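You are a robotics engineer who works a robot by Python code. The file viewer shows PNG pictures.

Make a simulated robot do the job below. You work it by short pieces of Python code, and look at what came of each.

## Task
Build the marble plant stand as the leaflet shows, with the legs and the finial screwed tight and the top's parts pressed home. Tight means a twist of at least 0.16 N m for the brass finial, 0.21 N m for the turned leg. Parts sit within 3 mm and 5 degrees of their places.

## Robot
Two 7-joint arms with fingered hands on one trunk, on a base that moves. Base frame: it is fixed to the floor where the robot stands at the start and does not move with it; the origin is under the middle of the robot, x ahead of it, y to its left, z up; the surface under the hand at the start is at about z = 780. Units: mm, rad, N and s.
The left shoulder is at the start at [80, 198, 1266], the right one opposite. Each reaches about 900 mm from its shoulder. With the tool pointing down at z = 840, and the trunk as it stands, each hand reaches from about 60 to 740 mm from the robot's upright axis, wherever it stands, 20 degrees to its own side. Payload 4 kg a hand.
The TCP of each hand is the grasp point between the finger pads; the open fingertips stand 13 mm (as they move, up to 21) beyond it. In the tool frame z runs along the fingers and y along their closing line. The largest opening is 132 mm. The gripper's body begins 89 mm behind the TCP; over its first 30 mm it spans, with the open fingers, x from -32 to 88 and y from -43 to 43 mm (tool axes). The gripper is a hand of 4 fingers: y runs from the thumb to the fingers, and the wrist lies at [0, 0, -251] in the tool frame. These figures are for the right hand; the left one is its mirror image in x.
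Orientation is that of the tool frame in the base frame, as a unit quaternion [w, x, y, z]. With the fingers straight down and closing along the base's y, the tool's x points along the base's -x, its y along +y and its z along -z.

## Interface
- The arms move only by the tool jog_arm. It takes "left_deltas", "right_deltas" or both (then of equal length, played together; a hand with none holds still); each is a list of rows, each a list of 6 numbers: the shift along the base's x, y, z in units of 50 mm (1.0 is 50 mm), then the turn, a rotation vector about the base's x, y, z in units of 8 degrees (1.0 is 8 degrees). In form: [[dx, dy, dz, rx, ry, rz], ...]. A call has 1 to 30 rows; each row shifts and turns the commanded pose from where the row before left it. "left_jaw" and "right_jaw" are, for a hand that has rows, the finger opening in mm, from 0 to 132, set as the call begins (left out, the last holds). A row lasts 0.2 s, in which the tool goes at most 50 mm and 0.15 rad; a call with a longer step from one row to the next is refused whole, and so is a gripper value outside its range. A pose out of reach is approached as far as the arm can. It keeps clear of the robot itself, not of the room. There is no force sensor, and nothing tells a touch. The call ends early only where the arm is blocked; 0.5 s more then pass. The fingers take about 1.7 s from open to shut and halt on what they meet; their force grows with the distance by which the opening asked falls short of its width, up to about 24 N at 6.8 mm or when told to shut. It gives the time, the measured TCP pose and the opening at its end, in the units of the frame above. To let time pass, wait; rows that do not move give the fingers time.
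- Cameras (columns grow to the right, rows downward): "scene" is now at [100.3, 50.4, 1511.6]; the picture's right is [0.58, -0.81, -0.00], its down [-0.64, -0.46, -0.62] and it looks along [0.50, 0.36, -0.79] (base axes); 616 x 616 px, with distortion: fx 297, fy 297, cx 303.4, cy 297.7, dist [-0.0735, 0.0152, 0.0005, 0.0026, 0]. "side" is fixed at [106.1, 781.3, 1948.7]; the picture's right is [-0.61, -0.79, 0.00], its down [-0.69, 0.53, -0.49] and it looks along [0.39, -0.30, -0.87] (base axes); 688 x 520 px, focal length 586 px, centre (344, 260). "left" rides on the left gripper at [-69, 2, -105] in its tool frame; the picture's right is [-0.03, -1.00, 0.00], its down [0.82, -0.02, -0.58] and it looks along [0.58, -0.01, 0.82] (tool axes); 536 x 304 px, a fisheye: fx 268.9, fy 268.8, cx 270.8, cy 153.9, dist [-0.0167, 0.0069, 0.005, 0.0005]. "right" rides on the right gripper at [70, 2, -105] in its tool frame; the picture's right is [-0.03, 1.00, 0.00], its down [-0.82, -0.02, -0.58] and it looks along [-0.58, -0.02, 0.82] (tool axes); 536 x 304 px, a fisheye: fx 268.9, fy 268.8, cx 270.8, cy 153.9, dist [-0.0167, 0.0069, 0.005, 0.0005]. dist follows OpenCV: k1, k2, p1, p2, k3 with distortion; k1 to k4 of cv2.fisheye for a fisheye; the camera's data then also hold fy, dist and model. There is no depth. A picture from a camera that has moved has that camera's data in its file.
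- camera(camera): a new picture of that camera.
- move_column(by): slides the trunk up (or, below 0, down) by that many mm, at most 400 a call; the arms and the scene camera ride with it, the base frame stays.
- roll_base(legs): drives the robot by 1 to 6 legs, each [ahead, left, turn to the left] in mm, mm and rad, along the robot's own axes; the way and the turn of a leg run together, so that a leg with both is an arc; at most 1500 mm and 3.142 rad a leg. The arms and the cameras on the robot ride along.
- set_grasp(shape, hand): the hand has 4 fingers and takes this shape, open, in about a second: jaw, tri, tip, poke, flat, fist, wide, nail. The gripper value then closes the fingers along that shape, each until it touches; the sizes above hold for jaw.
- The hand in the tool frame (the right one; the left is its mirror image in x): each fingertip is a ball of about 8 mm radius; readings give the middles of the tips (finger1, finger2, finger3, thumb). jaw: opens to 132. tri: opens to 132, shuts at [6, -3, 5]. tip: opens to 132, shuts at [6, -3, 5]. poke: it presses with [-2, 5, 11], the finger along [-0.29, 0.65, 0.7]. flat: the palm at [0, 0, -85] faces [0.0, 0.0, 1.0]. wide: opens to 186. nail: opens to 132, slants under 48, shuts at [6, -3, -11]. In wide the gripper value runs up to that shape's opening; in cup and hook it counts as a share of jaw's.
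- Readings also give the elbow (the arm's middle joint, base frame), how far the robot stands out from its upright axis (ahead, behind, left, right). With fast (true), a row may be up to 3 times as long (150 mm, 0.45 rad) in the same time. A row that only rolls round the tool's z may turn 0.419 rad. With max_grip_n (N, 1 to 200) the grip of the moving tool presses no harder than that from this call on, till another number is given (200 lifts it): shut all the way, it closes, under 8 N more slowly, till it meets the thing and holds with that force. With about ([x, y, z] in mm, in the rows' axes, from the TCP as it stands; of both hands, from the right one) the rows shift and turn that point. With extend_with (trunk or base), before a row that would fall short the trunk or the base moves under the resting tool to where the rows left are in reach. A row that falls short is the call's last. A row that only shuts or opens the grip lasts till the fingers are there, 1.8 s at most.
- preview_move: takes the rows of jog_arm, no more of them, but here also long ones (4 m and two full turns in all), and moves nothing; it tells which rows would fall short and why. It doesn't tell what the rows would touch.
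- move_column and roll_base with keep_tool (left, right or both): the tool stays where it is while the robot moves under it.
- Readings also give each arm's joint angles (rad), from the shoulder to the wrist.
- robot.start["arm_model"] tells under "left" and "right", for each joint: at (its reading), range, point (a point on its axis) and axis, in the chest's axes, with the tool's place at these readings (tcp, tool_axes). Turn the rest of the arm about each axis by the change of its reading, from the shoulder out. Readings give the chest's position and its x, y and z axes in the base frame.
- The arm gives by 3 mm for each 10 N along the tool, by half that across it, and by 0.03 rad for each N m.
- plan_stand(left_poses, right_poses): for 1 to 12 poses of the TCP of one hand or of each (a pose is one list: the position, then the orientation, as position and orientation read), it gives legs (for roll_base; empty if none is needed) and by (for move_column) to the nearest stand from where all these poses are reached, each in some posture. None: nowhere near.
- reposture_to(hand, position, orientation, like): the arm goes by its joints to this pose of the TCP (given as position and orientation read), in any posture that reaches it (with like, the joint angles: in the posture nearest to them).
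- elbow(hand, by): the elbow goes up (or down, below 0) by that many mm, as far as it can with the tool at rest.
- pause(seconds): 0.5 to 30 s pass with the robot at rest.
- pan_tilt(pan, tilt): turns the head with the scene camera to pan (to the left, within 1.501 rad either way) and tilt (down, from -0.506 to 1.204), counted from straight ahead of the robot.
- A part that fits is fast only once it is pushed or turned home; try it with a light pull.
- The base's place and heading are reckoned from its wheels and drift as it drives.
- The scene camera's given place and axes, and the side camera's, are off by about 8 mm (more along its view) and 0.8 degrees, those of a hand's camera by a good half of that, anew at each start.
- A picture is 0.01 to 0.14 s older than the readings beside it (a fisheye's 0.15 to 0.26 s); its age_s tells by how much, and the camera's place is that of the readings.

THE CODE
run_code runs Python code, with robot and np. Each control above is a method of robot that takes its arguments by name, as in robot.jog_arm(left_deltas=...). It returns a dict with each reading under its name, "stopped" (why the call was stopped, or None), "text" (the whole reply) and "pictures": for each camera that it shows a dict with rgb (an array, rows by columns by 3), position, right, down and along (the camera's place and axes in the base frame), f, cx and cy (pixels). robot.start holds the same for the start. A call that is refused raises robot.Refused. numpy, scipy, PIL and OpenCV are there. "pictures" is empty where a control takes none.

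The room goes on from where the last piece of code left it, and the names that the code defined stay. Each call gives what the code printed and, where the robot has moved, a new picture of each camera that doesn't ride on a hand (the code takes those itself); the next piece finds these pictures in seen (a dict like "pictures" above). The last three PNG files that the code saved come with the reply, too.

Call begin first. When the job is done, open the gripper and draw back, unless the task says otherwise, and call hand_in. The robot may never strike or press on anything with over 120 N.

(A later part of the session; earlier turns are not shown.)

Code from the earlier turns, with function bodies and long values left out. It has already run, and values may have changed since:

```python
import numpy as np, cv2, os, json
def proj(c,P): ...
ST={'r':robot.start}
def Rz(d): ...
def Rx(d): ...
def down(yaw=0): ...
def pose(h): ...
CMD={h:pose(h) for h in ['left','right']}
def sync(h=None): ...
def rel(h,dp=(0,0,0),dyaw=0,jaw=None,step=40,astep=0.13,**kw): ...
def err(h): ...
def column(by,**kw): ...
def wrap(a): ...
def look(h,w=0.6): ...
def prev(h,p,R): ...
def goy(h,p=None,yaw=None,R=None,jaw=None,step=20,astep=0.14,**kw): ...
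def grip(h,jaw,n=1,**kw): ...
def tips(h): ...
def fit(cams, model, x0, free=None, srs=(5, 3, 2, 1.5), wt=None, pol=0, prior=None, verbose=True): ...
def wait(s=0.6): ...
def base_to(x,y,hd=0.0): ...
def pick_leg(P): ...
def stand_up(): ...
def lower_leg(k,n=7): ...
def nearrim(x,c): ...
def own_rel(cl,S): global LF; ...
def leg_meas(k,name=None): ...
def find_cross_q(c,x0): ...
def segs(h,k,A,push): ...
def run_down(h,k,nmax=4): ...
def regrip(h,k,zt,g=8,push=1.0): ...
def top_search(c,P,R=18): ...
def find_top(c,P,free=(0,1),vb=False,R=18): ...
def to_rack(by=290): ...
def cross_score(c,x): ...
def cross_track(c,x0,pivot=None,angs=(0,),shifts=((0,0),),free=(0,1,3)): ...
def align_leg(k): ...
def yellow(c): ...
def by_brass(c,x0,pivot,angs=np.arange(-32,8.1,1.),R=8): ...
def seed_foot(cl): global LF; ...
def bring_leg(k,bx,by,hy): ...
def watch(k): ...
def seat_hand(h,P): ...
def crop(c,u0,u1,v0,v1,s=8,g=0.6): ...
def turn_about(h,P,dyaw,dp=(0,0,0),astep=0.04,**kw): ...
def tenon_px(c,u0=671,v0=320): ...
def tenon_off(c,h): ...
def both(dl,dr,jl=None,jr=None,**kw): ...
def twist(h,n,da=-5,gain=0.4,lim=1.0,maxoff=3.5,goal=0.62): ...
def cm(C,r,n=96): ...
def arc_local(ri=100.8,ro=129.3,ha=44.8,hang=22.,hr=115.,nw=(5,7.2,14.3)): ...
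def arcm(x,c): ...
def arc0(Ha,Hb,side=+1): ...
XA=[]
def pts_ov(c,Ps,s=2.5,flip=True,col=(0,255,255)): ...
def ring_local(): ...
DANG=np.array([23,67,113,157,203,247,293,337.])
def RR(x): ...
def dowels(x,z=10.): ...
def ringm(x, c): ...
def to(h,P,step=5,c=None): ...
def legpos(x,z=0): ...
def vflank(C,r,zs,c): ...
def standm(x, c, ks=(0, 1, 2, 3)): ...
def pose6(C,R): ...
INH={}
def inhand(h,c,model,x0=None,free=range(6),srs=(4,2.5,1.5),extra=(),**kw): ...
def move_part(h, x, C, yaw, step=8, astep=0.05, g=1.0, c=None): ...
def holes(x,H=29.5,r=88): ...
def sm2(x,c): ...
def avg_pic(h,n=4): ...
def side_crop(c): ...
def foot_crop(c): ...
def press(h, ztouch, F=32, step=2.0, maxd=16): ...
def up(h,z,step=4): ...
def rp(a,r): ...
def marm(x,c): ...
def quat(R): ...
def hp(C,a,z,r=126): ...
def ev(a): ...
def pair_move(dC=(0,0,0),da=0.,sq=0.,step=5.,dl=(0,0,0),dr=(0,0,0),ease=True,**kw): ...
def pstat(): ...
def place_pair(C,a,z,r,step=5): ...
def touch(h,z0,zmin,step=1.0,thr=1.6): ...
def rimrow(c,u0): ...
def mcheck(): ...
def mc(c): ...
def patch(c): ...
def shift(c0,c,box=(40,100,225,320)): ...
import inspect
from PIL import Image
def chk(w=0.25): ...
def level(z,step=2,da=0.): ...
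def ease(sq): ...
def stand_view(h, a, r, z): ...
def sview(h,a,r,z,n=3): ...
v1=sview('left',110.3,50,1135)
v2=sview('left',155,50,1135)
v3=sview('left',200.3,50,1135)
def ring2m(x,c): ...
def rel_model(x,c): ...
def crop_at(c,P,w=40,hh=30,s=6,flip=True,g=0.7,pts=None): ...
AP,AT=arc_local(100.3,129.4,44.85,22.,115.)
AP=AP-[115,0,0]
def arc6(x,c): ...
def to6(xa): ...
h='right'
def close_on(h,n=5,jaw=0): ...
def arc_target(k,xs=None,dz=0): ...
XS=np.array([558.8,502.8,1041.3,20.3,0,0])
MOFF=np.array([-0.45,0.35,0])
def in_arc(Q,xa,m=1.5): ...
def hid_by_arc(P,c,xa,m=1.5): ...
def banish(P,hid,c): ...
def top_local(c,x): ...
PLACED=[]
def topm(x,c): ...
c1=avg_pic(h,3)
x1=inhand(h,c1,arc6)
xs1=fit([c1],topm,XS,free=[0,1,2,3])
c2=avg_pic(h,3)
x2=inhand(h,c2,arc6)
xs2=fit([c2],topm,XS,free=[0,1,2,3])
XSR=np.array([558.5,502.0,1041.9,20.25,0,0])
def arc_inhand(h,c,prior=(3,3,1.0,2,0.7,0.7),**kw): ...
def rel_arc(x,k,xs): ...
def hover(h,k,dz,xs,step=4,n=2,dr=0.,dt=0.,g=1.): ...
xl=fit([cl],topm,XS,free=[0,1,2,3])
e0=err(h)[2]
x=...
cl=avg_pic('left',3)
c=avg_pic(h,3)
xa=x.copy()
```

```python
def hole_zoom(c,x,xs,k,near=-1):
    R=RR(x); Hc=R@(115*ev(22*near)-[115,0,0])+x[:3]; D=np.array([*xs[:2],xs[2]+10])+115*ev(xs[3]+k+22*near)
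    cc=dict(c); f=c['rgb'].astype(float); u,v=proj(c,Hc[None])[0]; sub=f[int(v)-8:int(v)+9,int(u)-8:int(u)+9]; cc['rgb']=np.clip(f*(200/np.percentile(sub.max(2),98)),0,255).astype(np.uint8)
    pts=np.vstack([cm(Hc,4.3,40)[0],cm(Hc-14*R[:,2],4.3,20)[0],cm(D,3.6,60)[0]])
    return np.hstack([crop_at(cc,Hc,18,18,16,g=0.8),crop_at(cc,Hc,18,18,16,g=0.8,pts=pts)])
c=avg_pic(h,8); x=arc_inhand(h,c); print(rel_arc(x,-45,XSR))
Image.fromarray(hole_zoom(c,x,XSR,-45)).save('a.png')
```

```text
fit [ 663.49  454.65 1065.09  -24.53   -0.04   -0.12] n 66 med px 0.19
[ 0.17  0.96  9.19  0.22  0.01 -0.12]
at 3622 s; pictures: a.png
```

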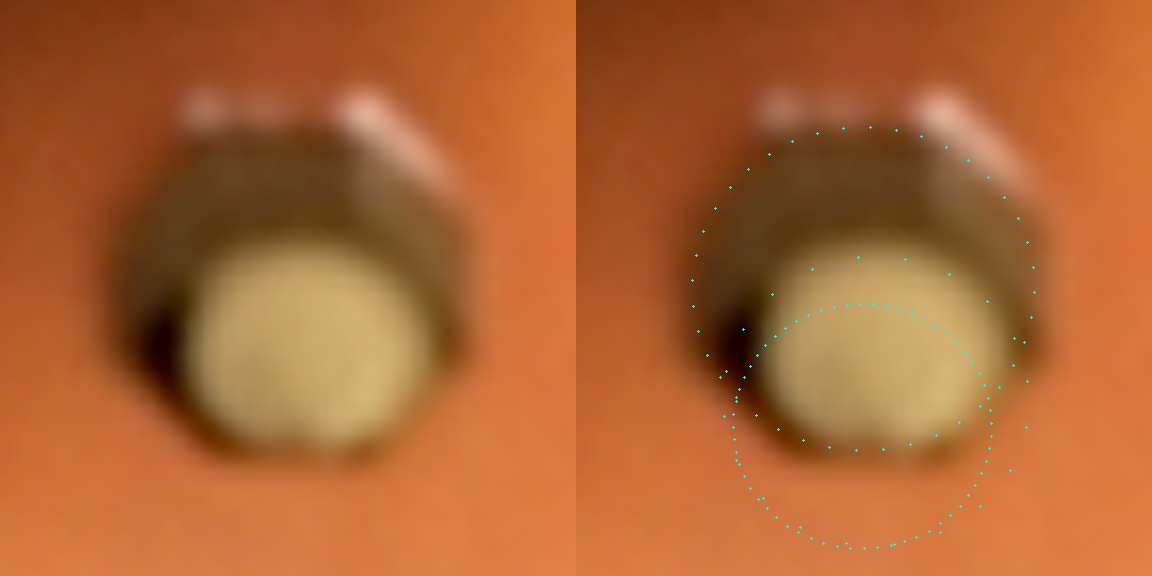

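```python
rel(h,[0,0,1.5],step=0.5); wait(0.3); print(pose(h)[0],err(h)[2]-e0)
grip(h,36,max_grip_n=5); wait(1.0); c=avg_pic(h,2); print(ST['r']['right_width'])
for dz in (0,-4,-8):
    xx=fit([c],arc6,x+[0,0,dz,0,0,0],srs=(4,2.5,1.5),prior=(3,3,3,2,1,1)); print(rel_arc(xx,-45,XSR))
cl=avg_pic('left',3); xa=xx.copy(); xa[:3]+=xl[:3]-XSR[:3]
Image.fromarray(np.vstack([pts_ov(c,[arc6(xx,c)[0],dowels(XSR)]),crop_at(cl,xa[:3],134,60,5,g=0.5)])).save('a.png')
```

```text
[ 661.5  454.6 1071.4] 0.9999999999997726
36.3
fit [ 662.65  454.51 1062.59  -23.66    0.57    2.73] n 89 med px 0.30
[-0.54  0.48  6.69  1.09 -0.62  2.72]
fit [ 662.86  455.52 1062.68  -23.01   -2.22   -1.25] n 98 med px 0.29
[-0.77  1.49  6.78  1.74 -1.49 -2.07]
fit [ 661.97  452.91 1062.01  -24.91   -3.23   -1.07] n 104 med px 0.36
[-0.49 -1.26  6.11 -0.16 -2.48 -2.32]
at 3625 s; pictures: scene, side, a.png
```

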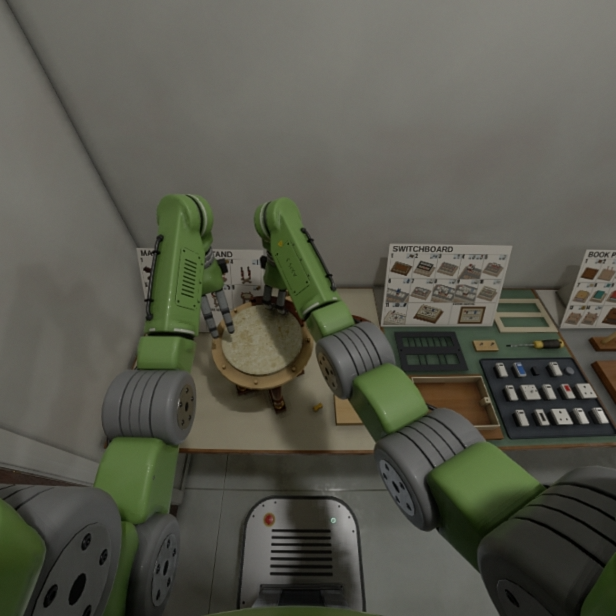

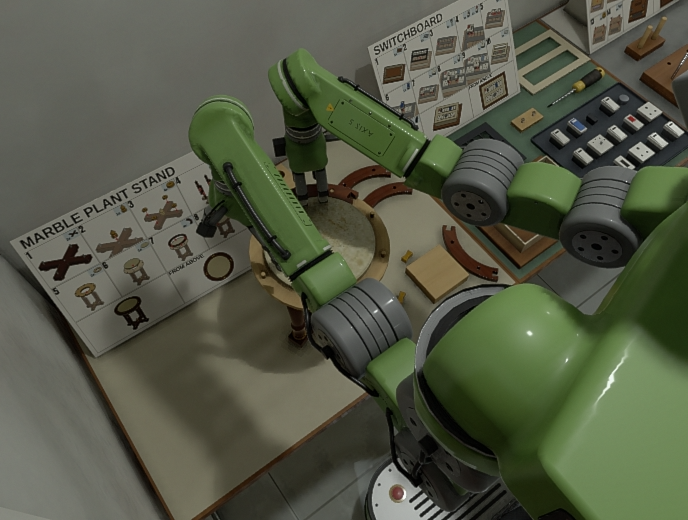

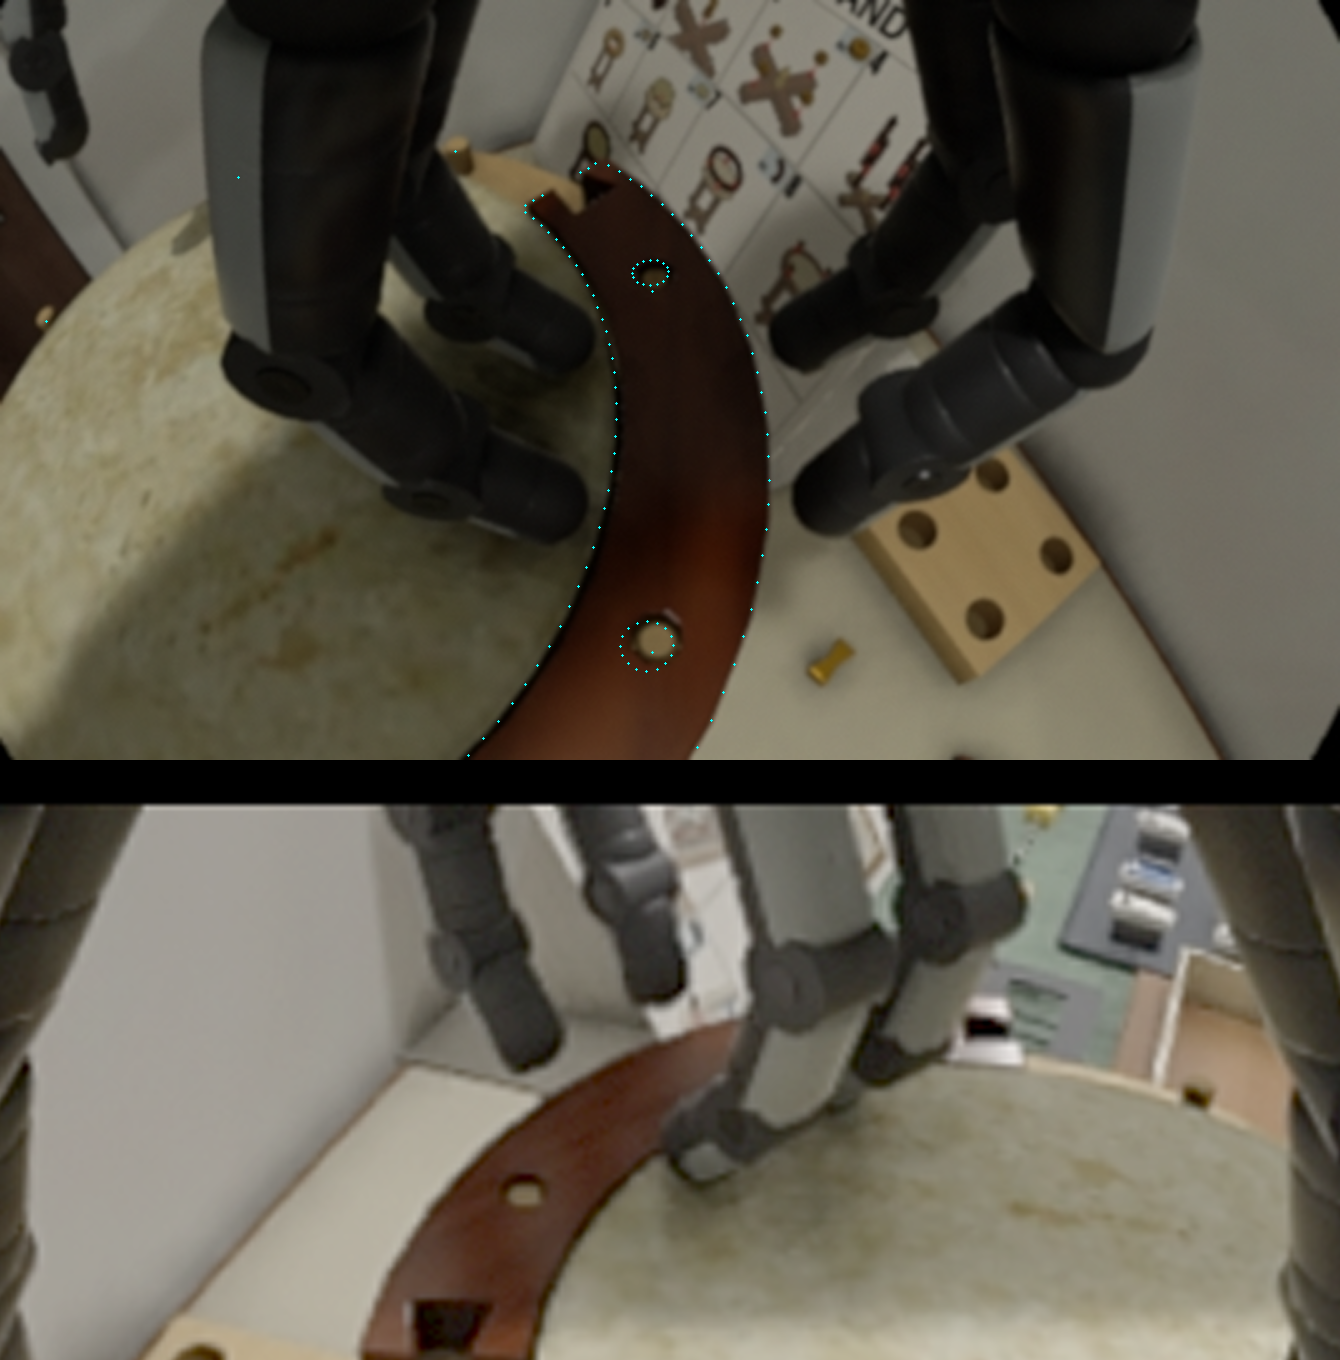

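```python
up(h,1090); grip(h,0,max_grip_n=5); 
grip('left',0,max_grip_n=5); wait(1.5); sync()
print(tips('left').tolist(),tips('right').tolist())
def sp(a,r,z,xs=None):
    xs=XSR if xs is None else xs; return np.array([xs[0],xs[1],z])+r*ev(xs[3]+a)
goy('left',[545,590,1100],110,step=8)
prev('left',sp(135,45,1085),down(75))
```

```text
[[-17.0, 4.1, 4.4], [17.5, 4.7, 6.0], [17.9, -6.2, 6.5], [-18.8, -7.2, 4.9]] [[18.1, 7.0, 4.3], [-18.3, 8.3, 5.0], [-17.5, -3.7, 5.6], [18.4, -4.4, 5.8]]
every row is in reach
left fingertips at the last pose, as now bent (base frame): [[519.0, 541.0, 1081.0], [508.0, 506.0, 1080.0], [519.0, 503.0, 1080.0], [530.0, 539.0, 1082.0]]
at 3638 s; pictures: scene, side
```

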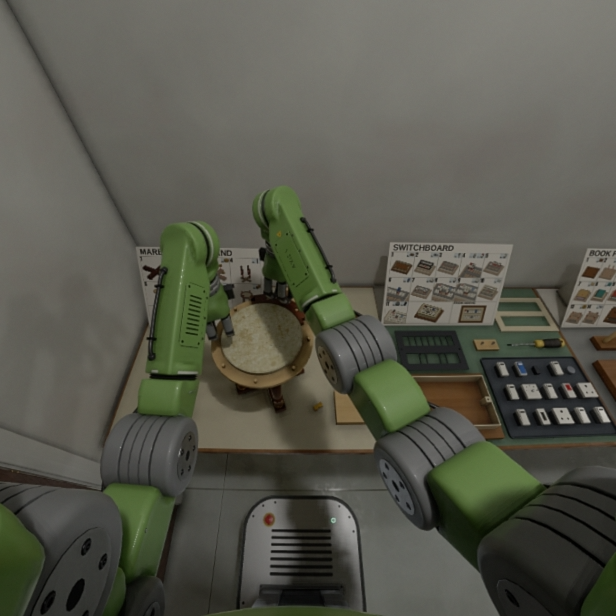

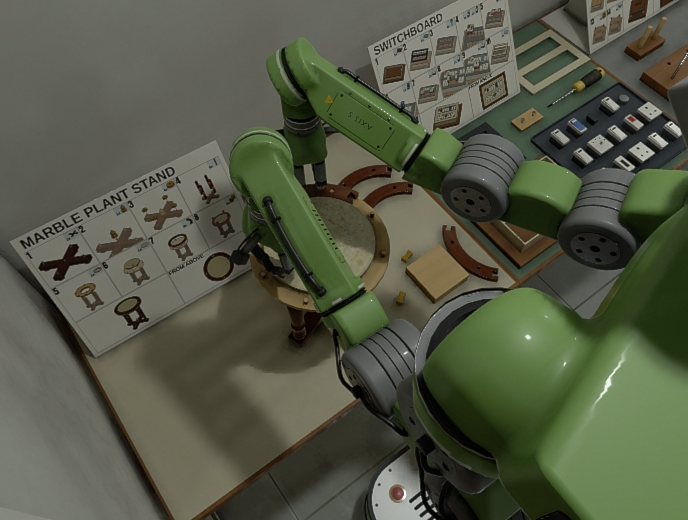

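```python
grip('left',0,max_grip_n=24); grip('right',0,max_grip_n=24)
goy('left',sp(135,48,1085),130,step=8); to('left',sp(135,48,1078),step=3)
press('left',1071.3,F=20)
to('right',sp(-45,114,1082),step=3)
lg=press('right',1077,F=36,step=1.5,maxd=12)
c=avg_pic('right',2); cl=avg_pic('left',2)
Image.fromarray(np.vstack([pts_ov(c,[]),pts_ov(cl,[])])).save('a.png'); print(np.round(err('right'),1),np.round(err('left'),1),tips('right').tolist())
```

```text
press [(np.float64(1071.3), 5), (np.float64(1071.1), 15), (np.float64(1071.0), 24)]
press [(np.float64(1075.9), 0), (np.float64(1072.2), -2), (np.float64(1069.4), -1), (np.float64(1069.3), 8), (np.float64(1069.2), 13), (np.float64(1069.1), 17), (np.float64(1069.1), 22), (np.float64(1069.0), 27), (np.float64(1071.5), 40)]
[ 1.2  1.1 12.5  0.1 -0.4  0.1] [-0.7 -1.6  6.7  0.  -0.8  0.3] [[18.1, 7.0, 4.3], [-18.2, 6.9, 4.0], [-17.2, -3.2, 3.7], [19.0, -2.2, 3.9]]
at 3660 s; pictures: scene, side, a.png
```

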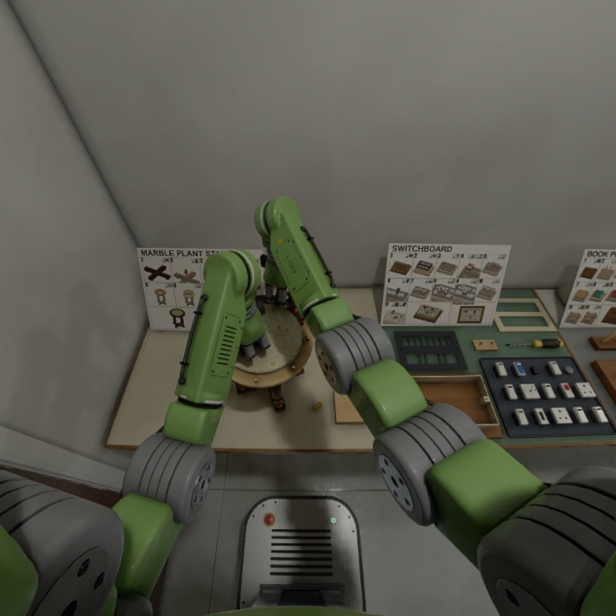

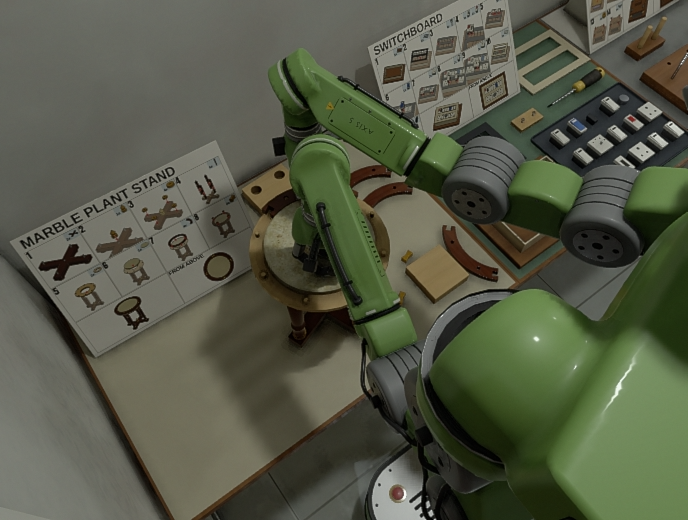

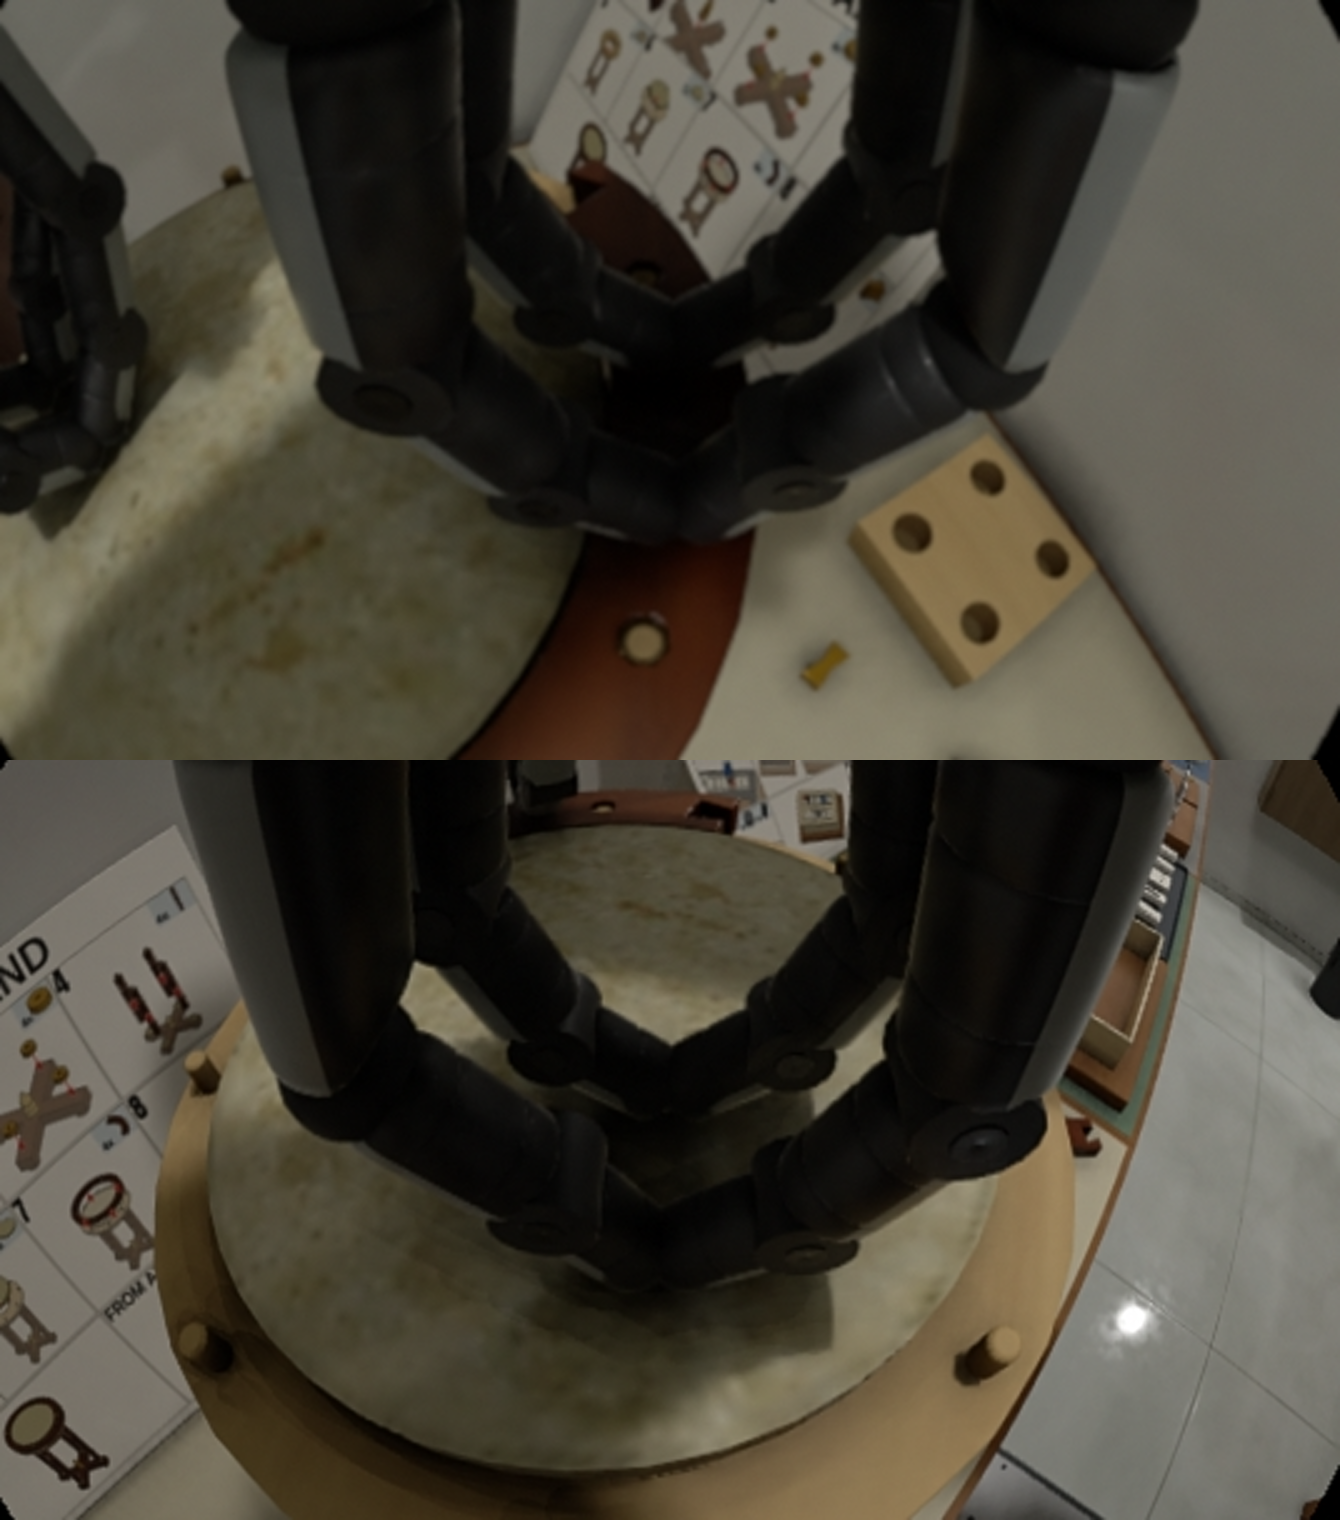

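```python
def press2(h,ztouch,F=34):
    sync(h); z0=pose(h)[0][2]; rel(h,[0,0,ztouch+3-z0],step=3); wait(0.3); c=look(h,0); e0=c['kp'][2]-CMD[h][0][2]; log=[]
    for i in range(14):
        rel(h,[0,0,-3 if i<3 else -1.8],step=1.5); c=look(h,0.3); f=(c['kp'][2]-CMD[h][0][2]-e0)*3.3; log.append((round(float(c['kp'][2]),1),round(f)))
        if f>F-2: break
    print('press',h,log); return log
up(h,1080)
for a in (-45-20,-45+20):
    goy(h,sp(a,114,1083),XSR[3]+a+90,step=6); to(h,sp(a,114,1080),step=3); press2(h,1071); up(h,1080)
up('left',1090); up(h,1100); sync()
```

```text
press right [(1073.3, -1), (1071.1, 2), (1070.9, 11), (1070.8, 17), (1071.0, 23), (1070.6, 28), (1070.4, 33)]
press right [(1070.8, 6), (1070.7, 15), (1070.6, 25), (1070.2, 30), (1070.4, 36)]
at 3693 s; pictures: scene, side
```

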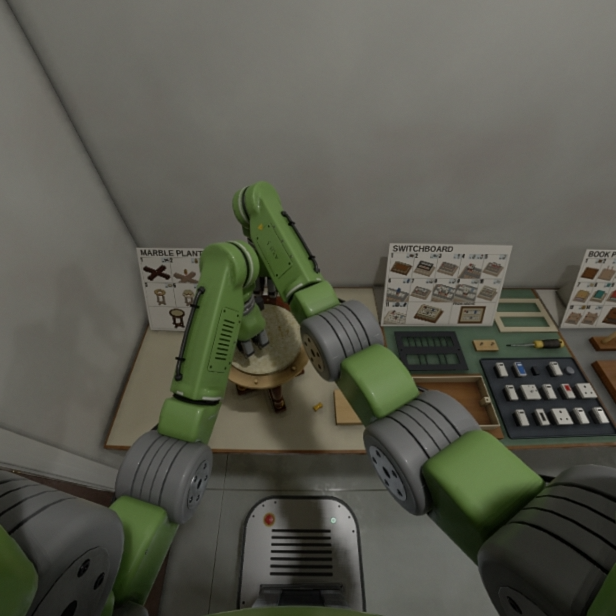

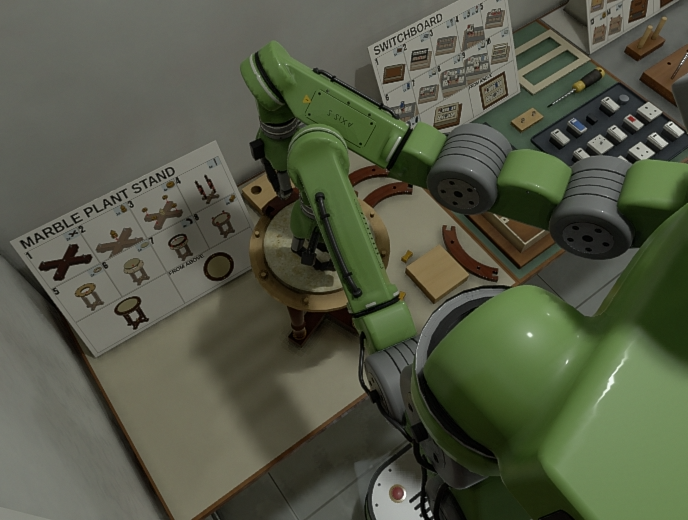

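```python
goy('left',[560,640,1110],112,step=10)
goy(h,[650,400,1105],88,step=10,jaw=132,max_grip_n=10); goy(h,[640,270,1090],90,step=12)
goy(h,[630,300,1000],R=Rx(20)@down(90),step=10); 
goy(h,[625,320,945],R=Rx(34)@down(90),step=8); wait(0.6)
c=avg_pic(h,5); print(c['position'],c['along'])
Image.fromarray(np.vstack([pts_ov(c,[]),crop_at(c,sp(-90,120,1042),84,30,8,g=0.6)[:,:1340]])).save('a.png')
```

```text
NOTE: ['right hand out of reach, approached as far as the arm can: row 6 (row 6: joint 5 at its end (1 is at the shoulder); short by 6.0 mm and 0.017 rad)']
Traceback (most recent call last):
  File "code291", line 4, in <module>
    goy(h,[625,320,945],R=Rx(34)@down(90),step=8); wait(0.6)
    ~~~^^^^^^^^^^^^^^^^^^^^^^^^^^^^^^^^^^^^^^^^^^
  File "code31", line 4, in goy
    def goy(h,p=None,yaw=None,R=None,jaw=None,step=20,astep=0.14,**kw): return _goy(h,p,yaw,R,jaw,step,astep,**kw)
                                                                               ~~~~^^^^^^^^^^^^^^^^^^^^^^^^^^^^^^^
  File "code13", line 22, in goy
    return jog(h,rows,jaw,**kw)
  File "code6", line 12, in jog
    sync(h); raise Short(str(r.get('stopped'))+str(odd))
             ^^^^^^^^^^^^^^^^^^^^^^^^^^^^^^^^^^^^^^^^^^^
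Short: None['right hand out of reach, approached as far as the arm can: row 6 (row 6: joint 5 at its end (1 is at the shoulder); short by 6.0 mm and 0.017 rad)']
at 3706 s; pictures: scene, side
```

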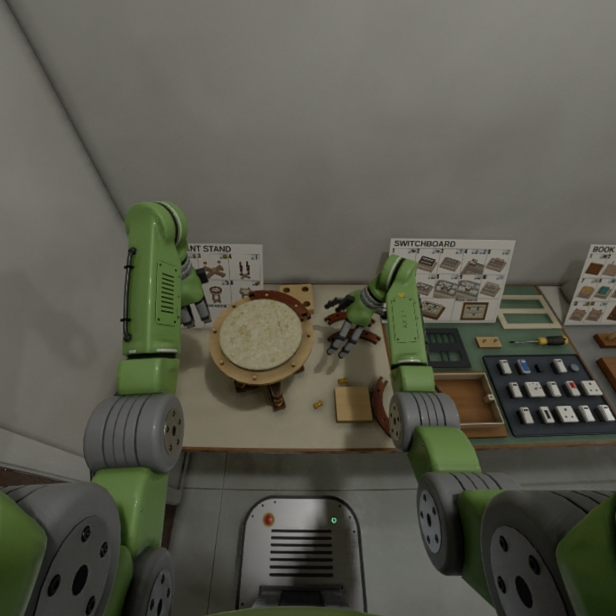

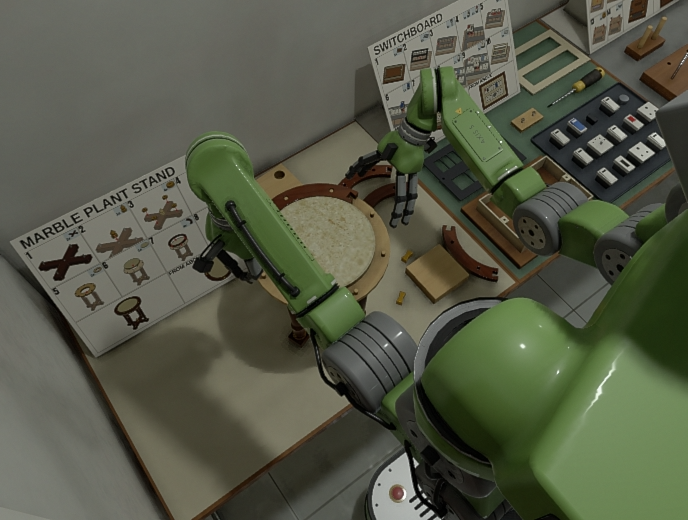

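```python
wait(0.6); c=avg_pic(h,5); print(pose(h)[0],c['position'],c['along'])
Image.fromarray(np.vstack([pts_ov(c,[]),crop_at(c,sp(-80,120,1042),84,30,8,g=0.6)[:,:1340]])).save('a.png')
```

```text
[628.8 312.9 962.5] [ 622.3   204.25 1018.46] [ 0.02  0.9  -0.43]
at 3707 s; pictures: scene, side, a.png
```

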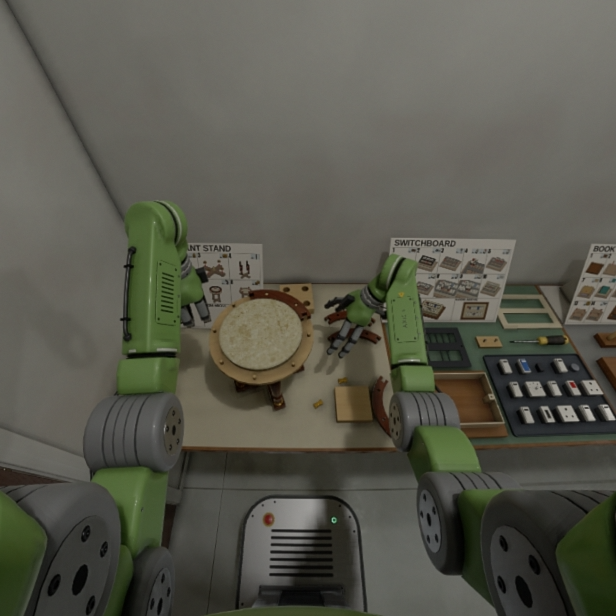

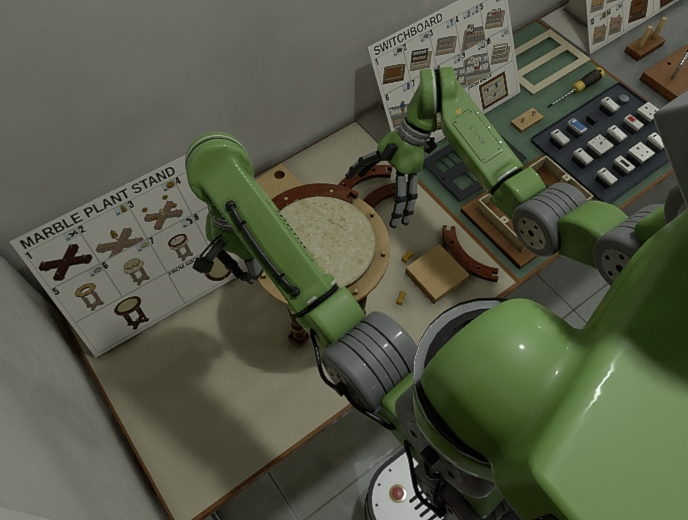

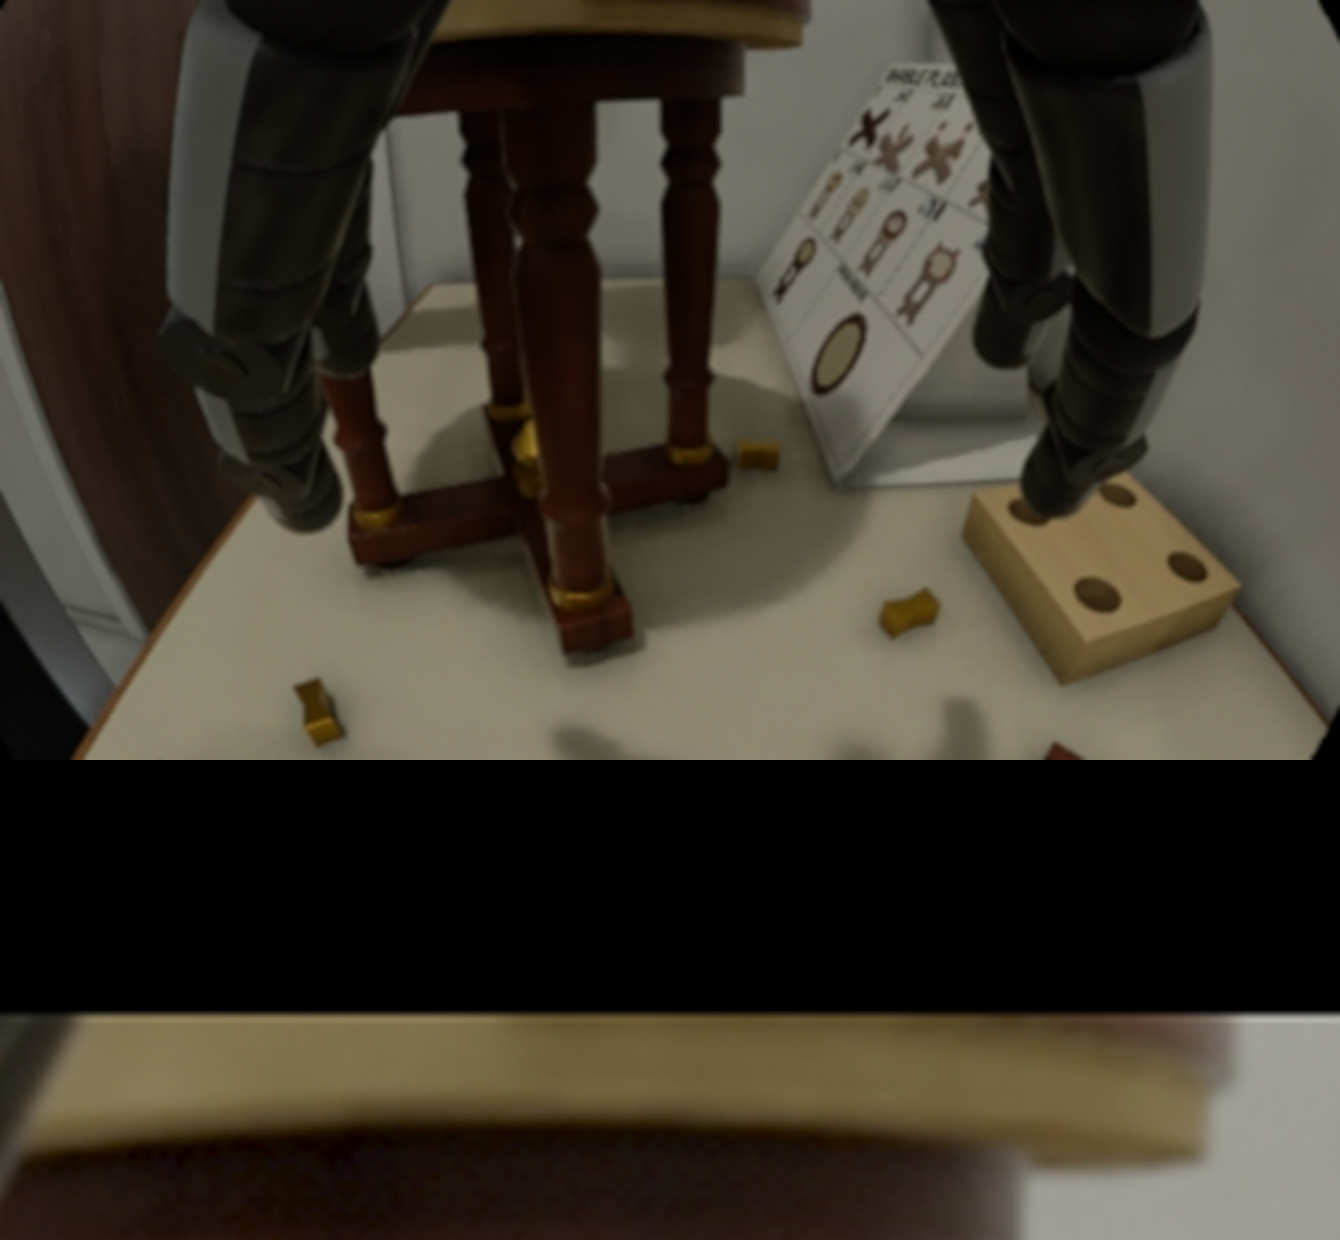

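```python
goy(h,[635,315,995],R=Rx(26)@down(90),step=6); wait(0.6)
c=avg_pic(h,5); print(pose(h)[0],c['position'],c['along'])
Image.fromarray(np.vstack([pts_ov(c,[]),crop_at(c,sp(-75,120,1042),84,30,8,g=0.6)[:,:1340]])).save('a.png')
```

```text
[634.3 316.3 995.6] [ 627.92  210.2  1055.88] [ 0.01  0.88 -0.47]
at 3709 s; pictures: scene, side, a.png
```

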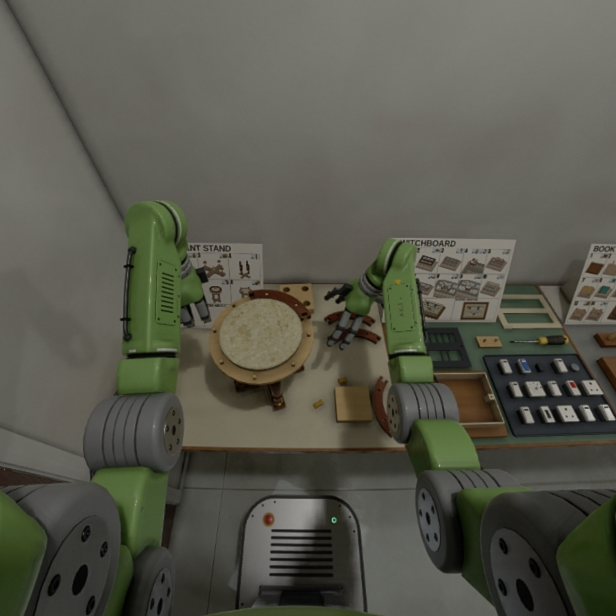

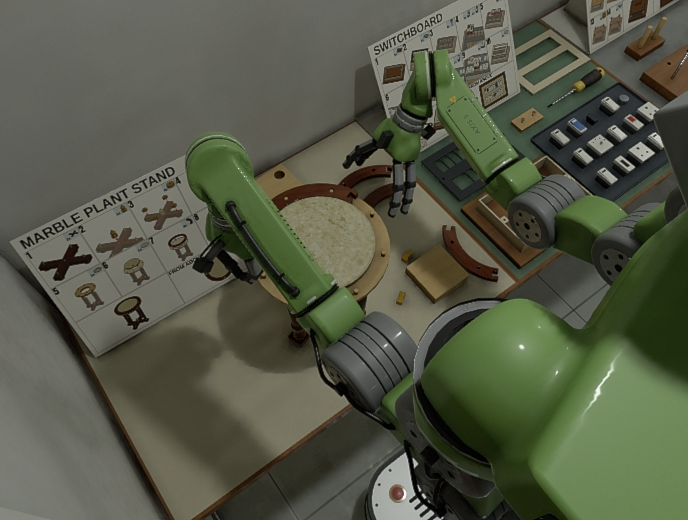

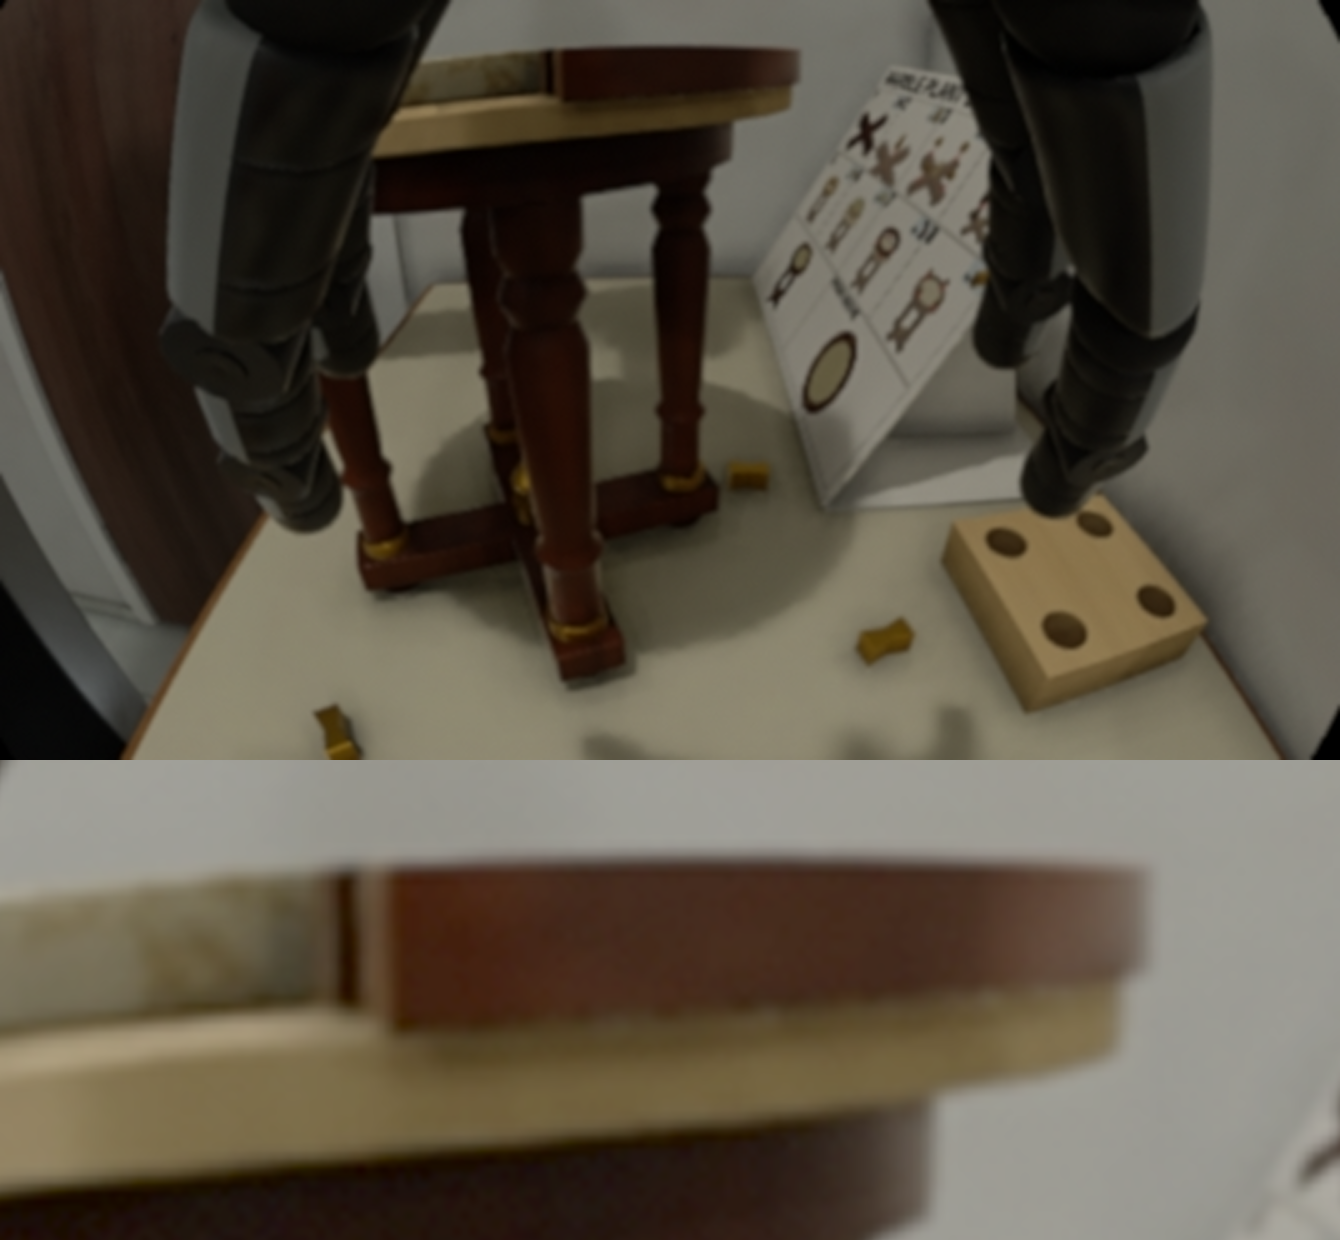

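```python
goy(h,[650,250,1000],90,step=10)
PLACED=[-45]
def dtop(x,c):
    xr=c['xr']; P=[];T=[]
    for a in DANG:
        p,t=cm(np.array(xr[:3])+x[2]*ev(a+xr[3]+0)+[0,0,x[0]],x[1],16); P.append(p);T.append(t)
    return np.vstack(P),np.vstack(T)
for z0 in (10,12,13.5):
    xx=fit([v1,v2,v3],dtop,[z0,3.5,115],srs=(2.5,1.5,1))
Image.fromarray(np.vstack([np.hstack([crop_at(v,np.array(v['xr'][:3])+115*ev(a+v['xr'][3])+[0,0,7],14,14,12,pts=dtop(xx,v)[0]) for a in aa]) for v,aa in ((v1,(23,67,113,157)),(v3,(113,157,203,247)))])).save('a.png')
```

```text
fit [ 11.61   3.53 115.22] n 300 med px 0.32
fit [ 11.61   3.53 115.22] n 300 med px 0.32
fit [ 11.6    3.53 115.22] n 300 med px 0.32
at 3711 s; pictures: scene, side, a.png
```

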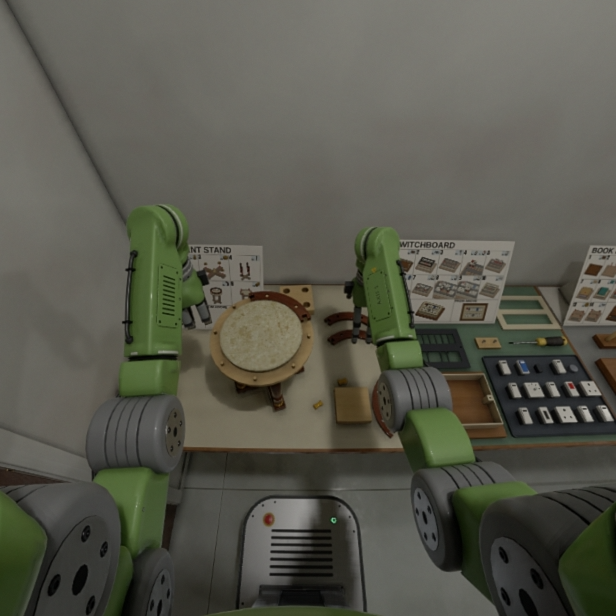

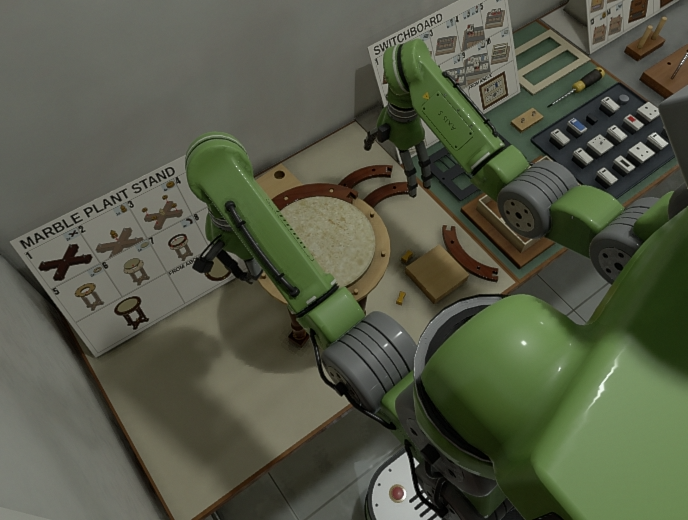

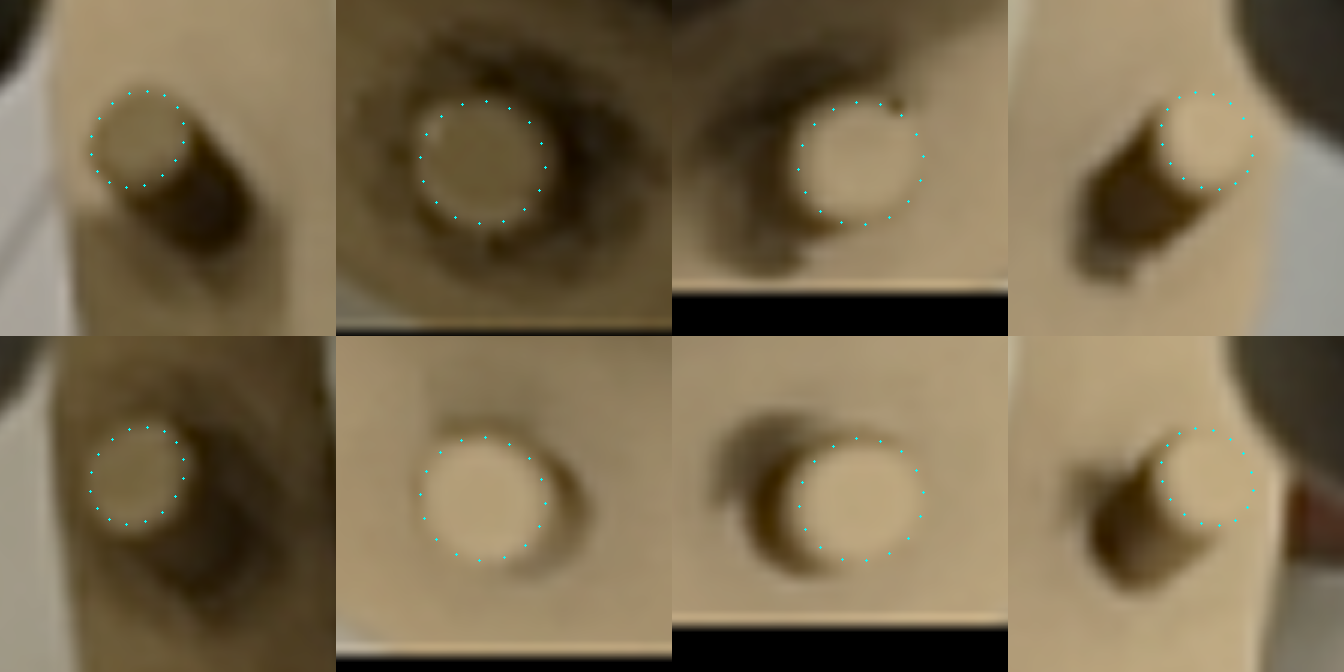

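```python
src=inspect.getsource(top_local).replace('[d[0],d[1],10.],3.8','[d[0],d[1],11.8],3.6').replace('(1.5,3,4.5,6,7.5)','(1.5,3.2,5,6.8,8.6)').replace('s*3.9*w','s*3.8*w'); exec(src)
goy('left',[590,770,1110],110,step=12)
goy(h,[660,235,1030],-90,step=10,jaw=60)
column(-115); wait(1); sync(); print(pose('left')[0],pose('right')[0],ST['r']['chest position'],ST['r']['right_joint angles'])
goy(h,[724,225,860],-90,step=10); wait(0.6); c=avg_pic(h,2); x=fit([c],arc6,to6(XA[1]),free=[0,1,2,3])
Image.fromarray(pts_ov(c,[arc6(x,c)[0]])).save('a.png')
```

```text
[591.8 765.9 998. ] [658.7 235.2 914.5] [62.2, 404.2, 1309.2] [-0.056, 0.536, 0.234, 1.248, 1.99, 2.698, 2.047]
fit [725.69 226.78 791.7    0.22   0.     0.  ] n 109 med px 0.15
at 3725 s; pictures: scene, side, a.png
```

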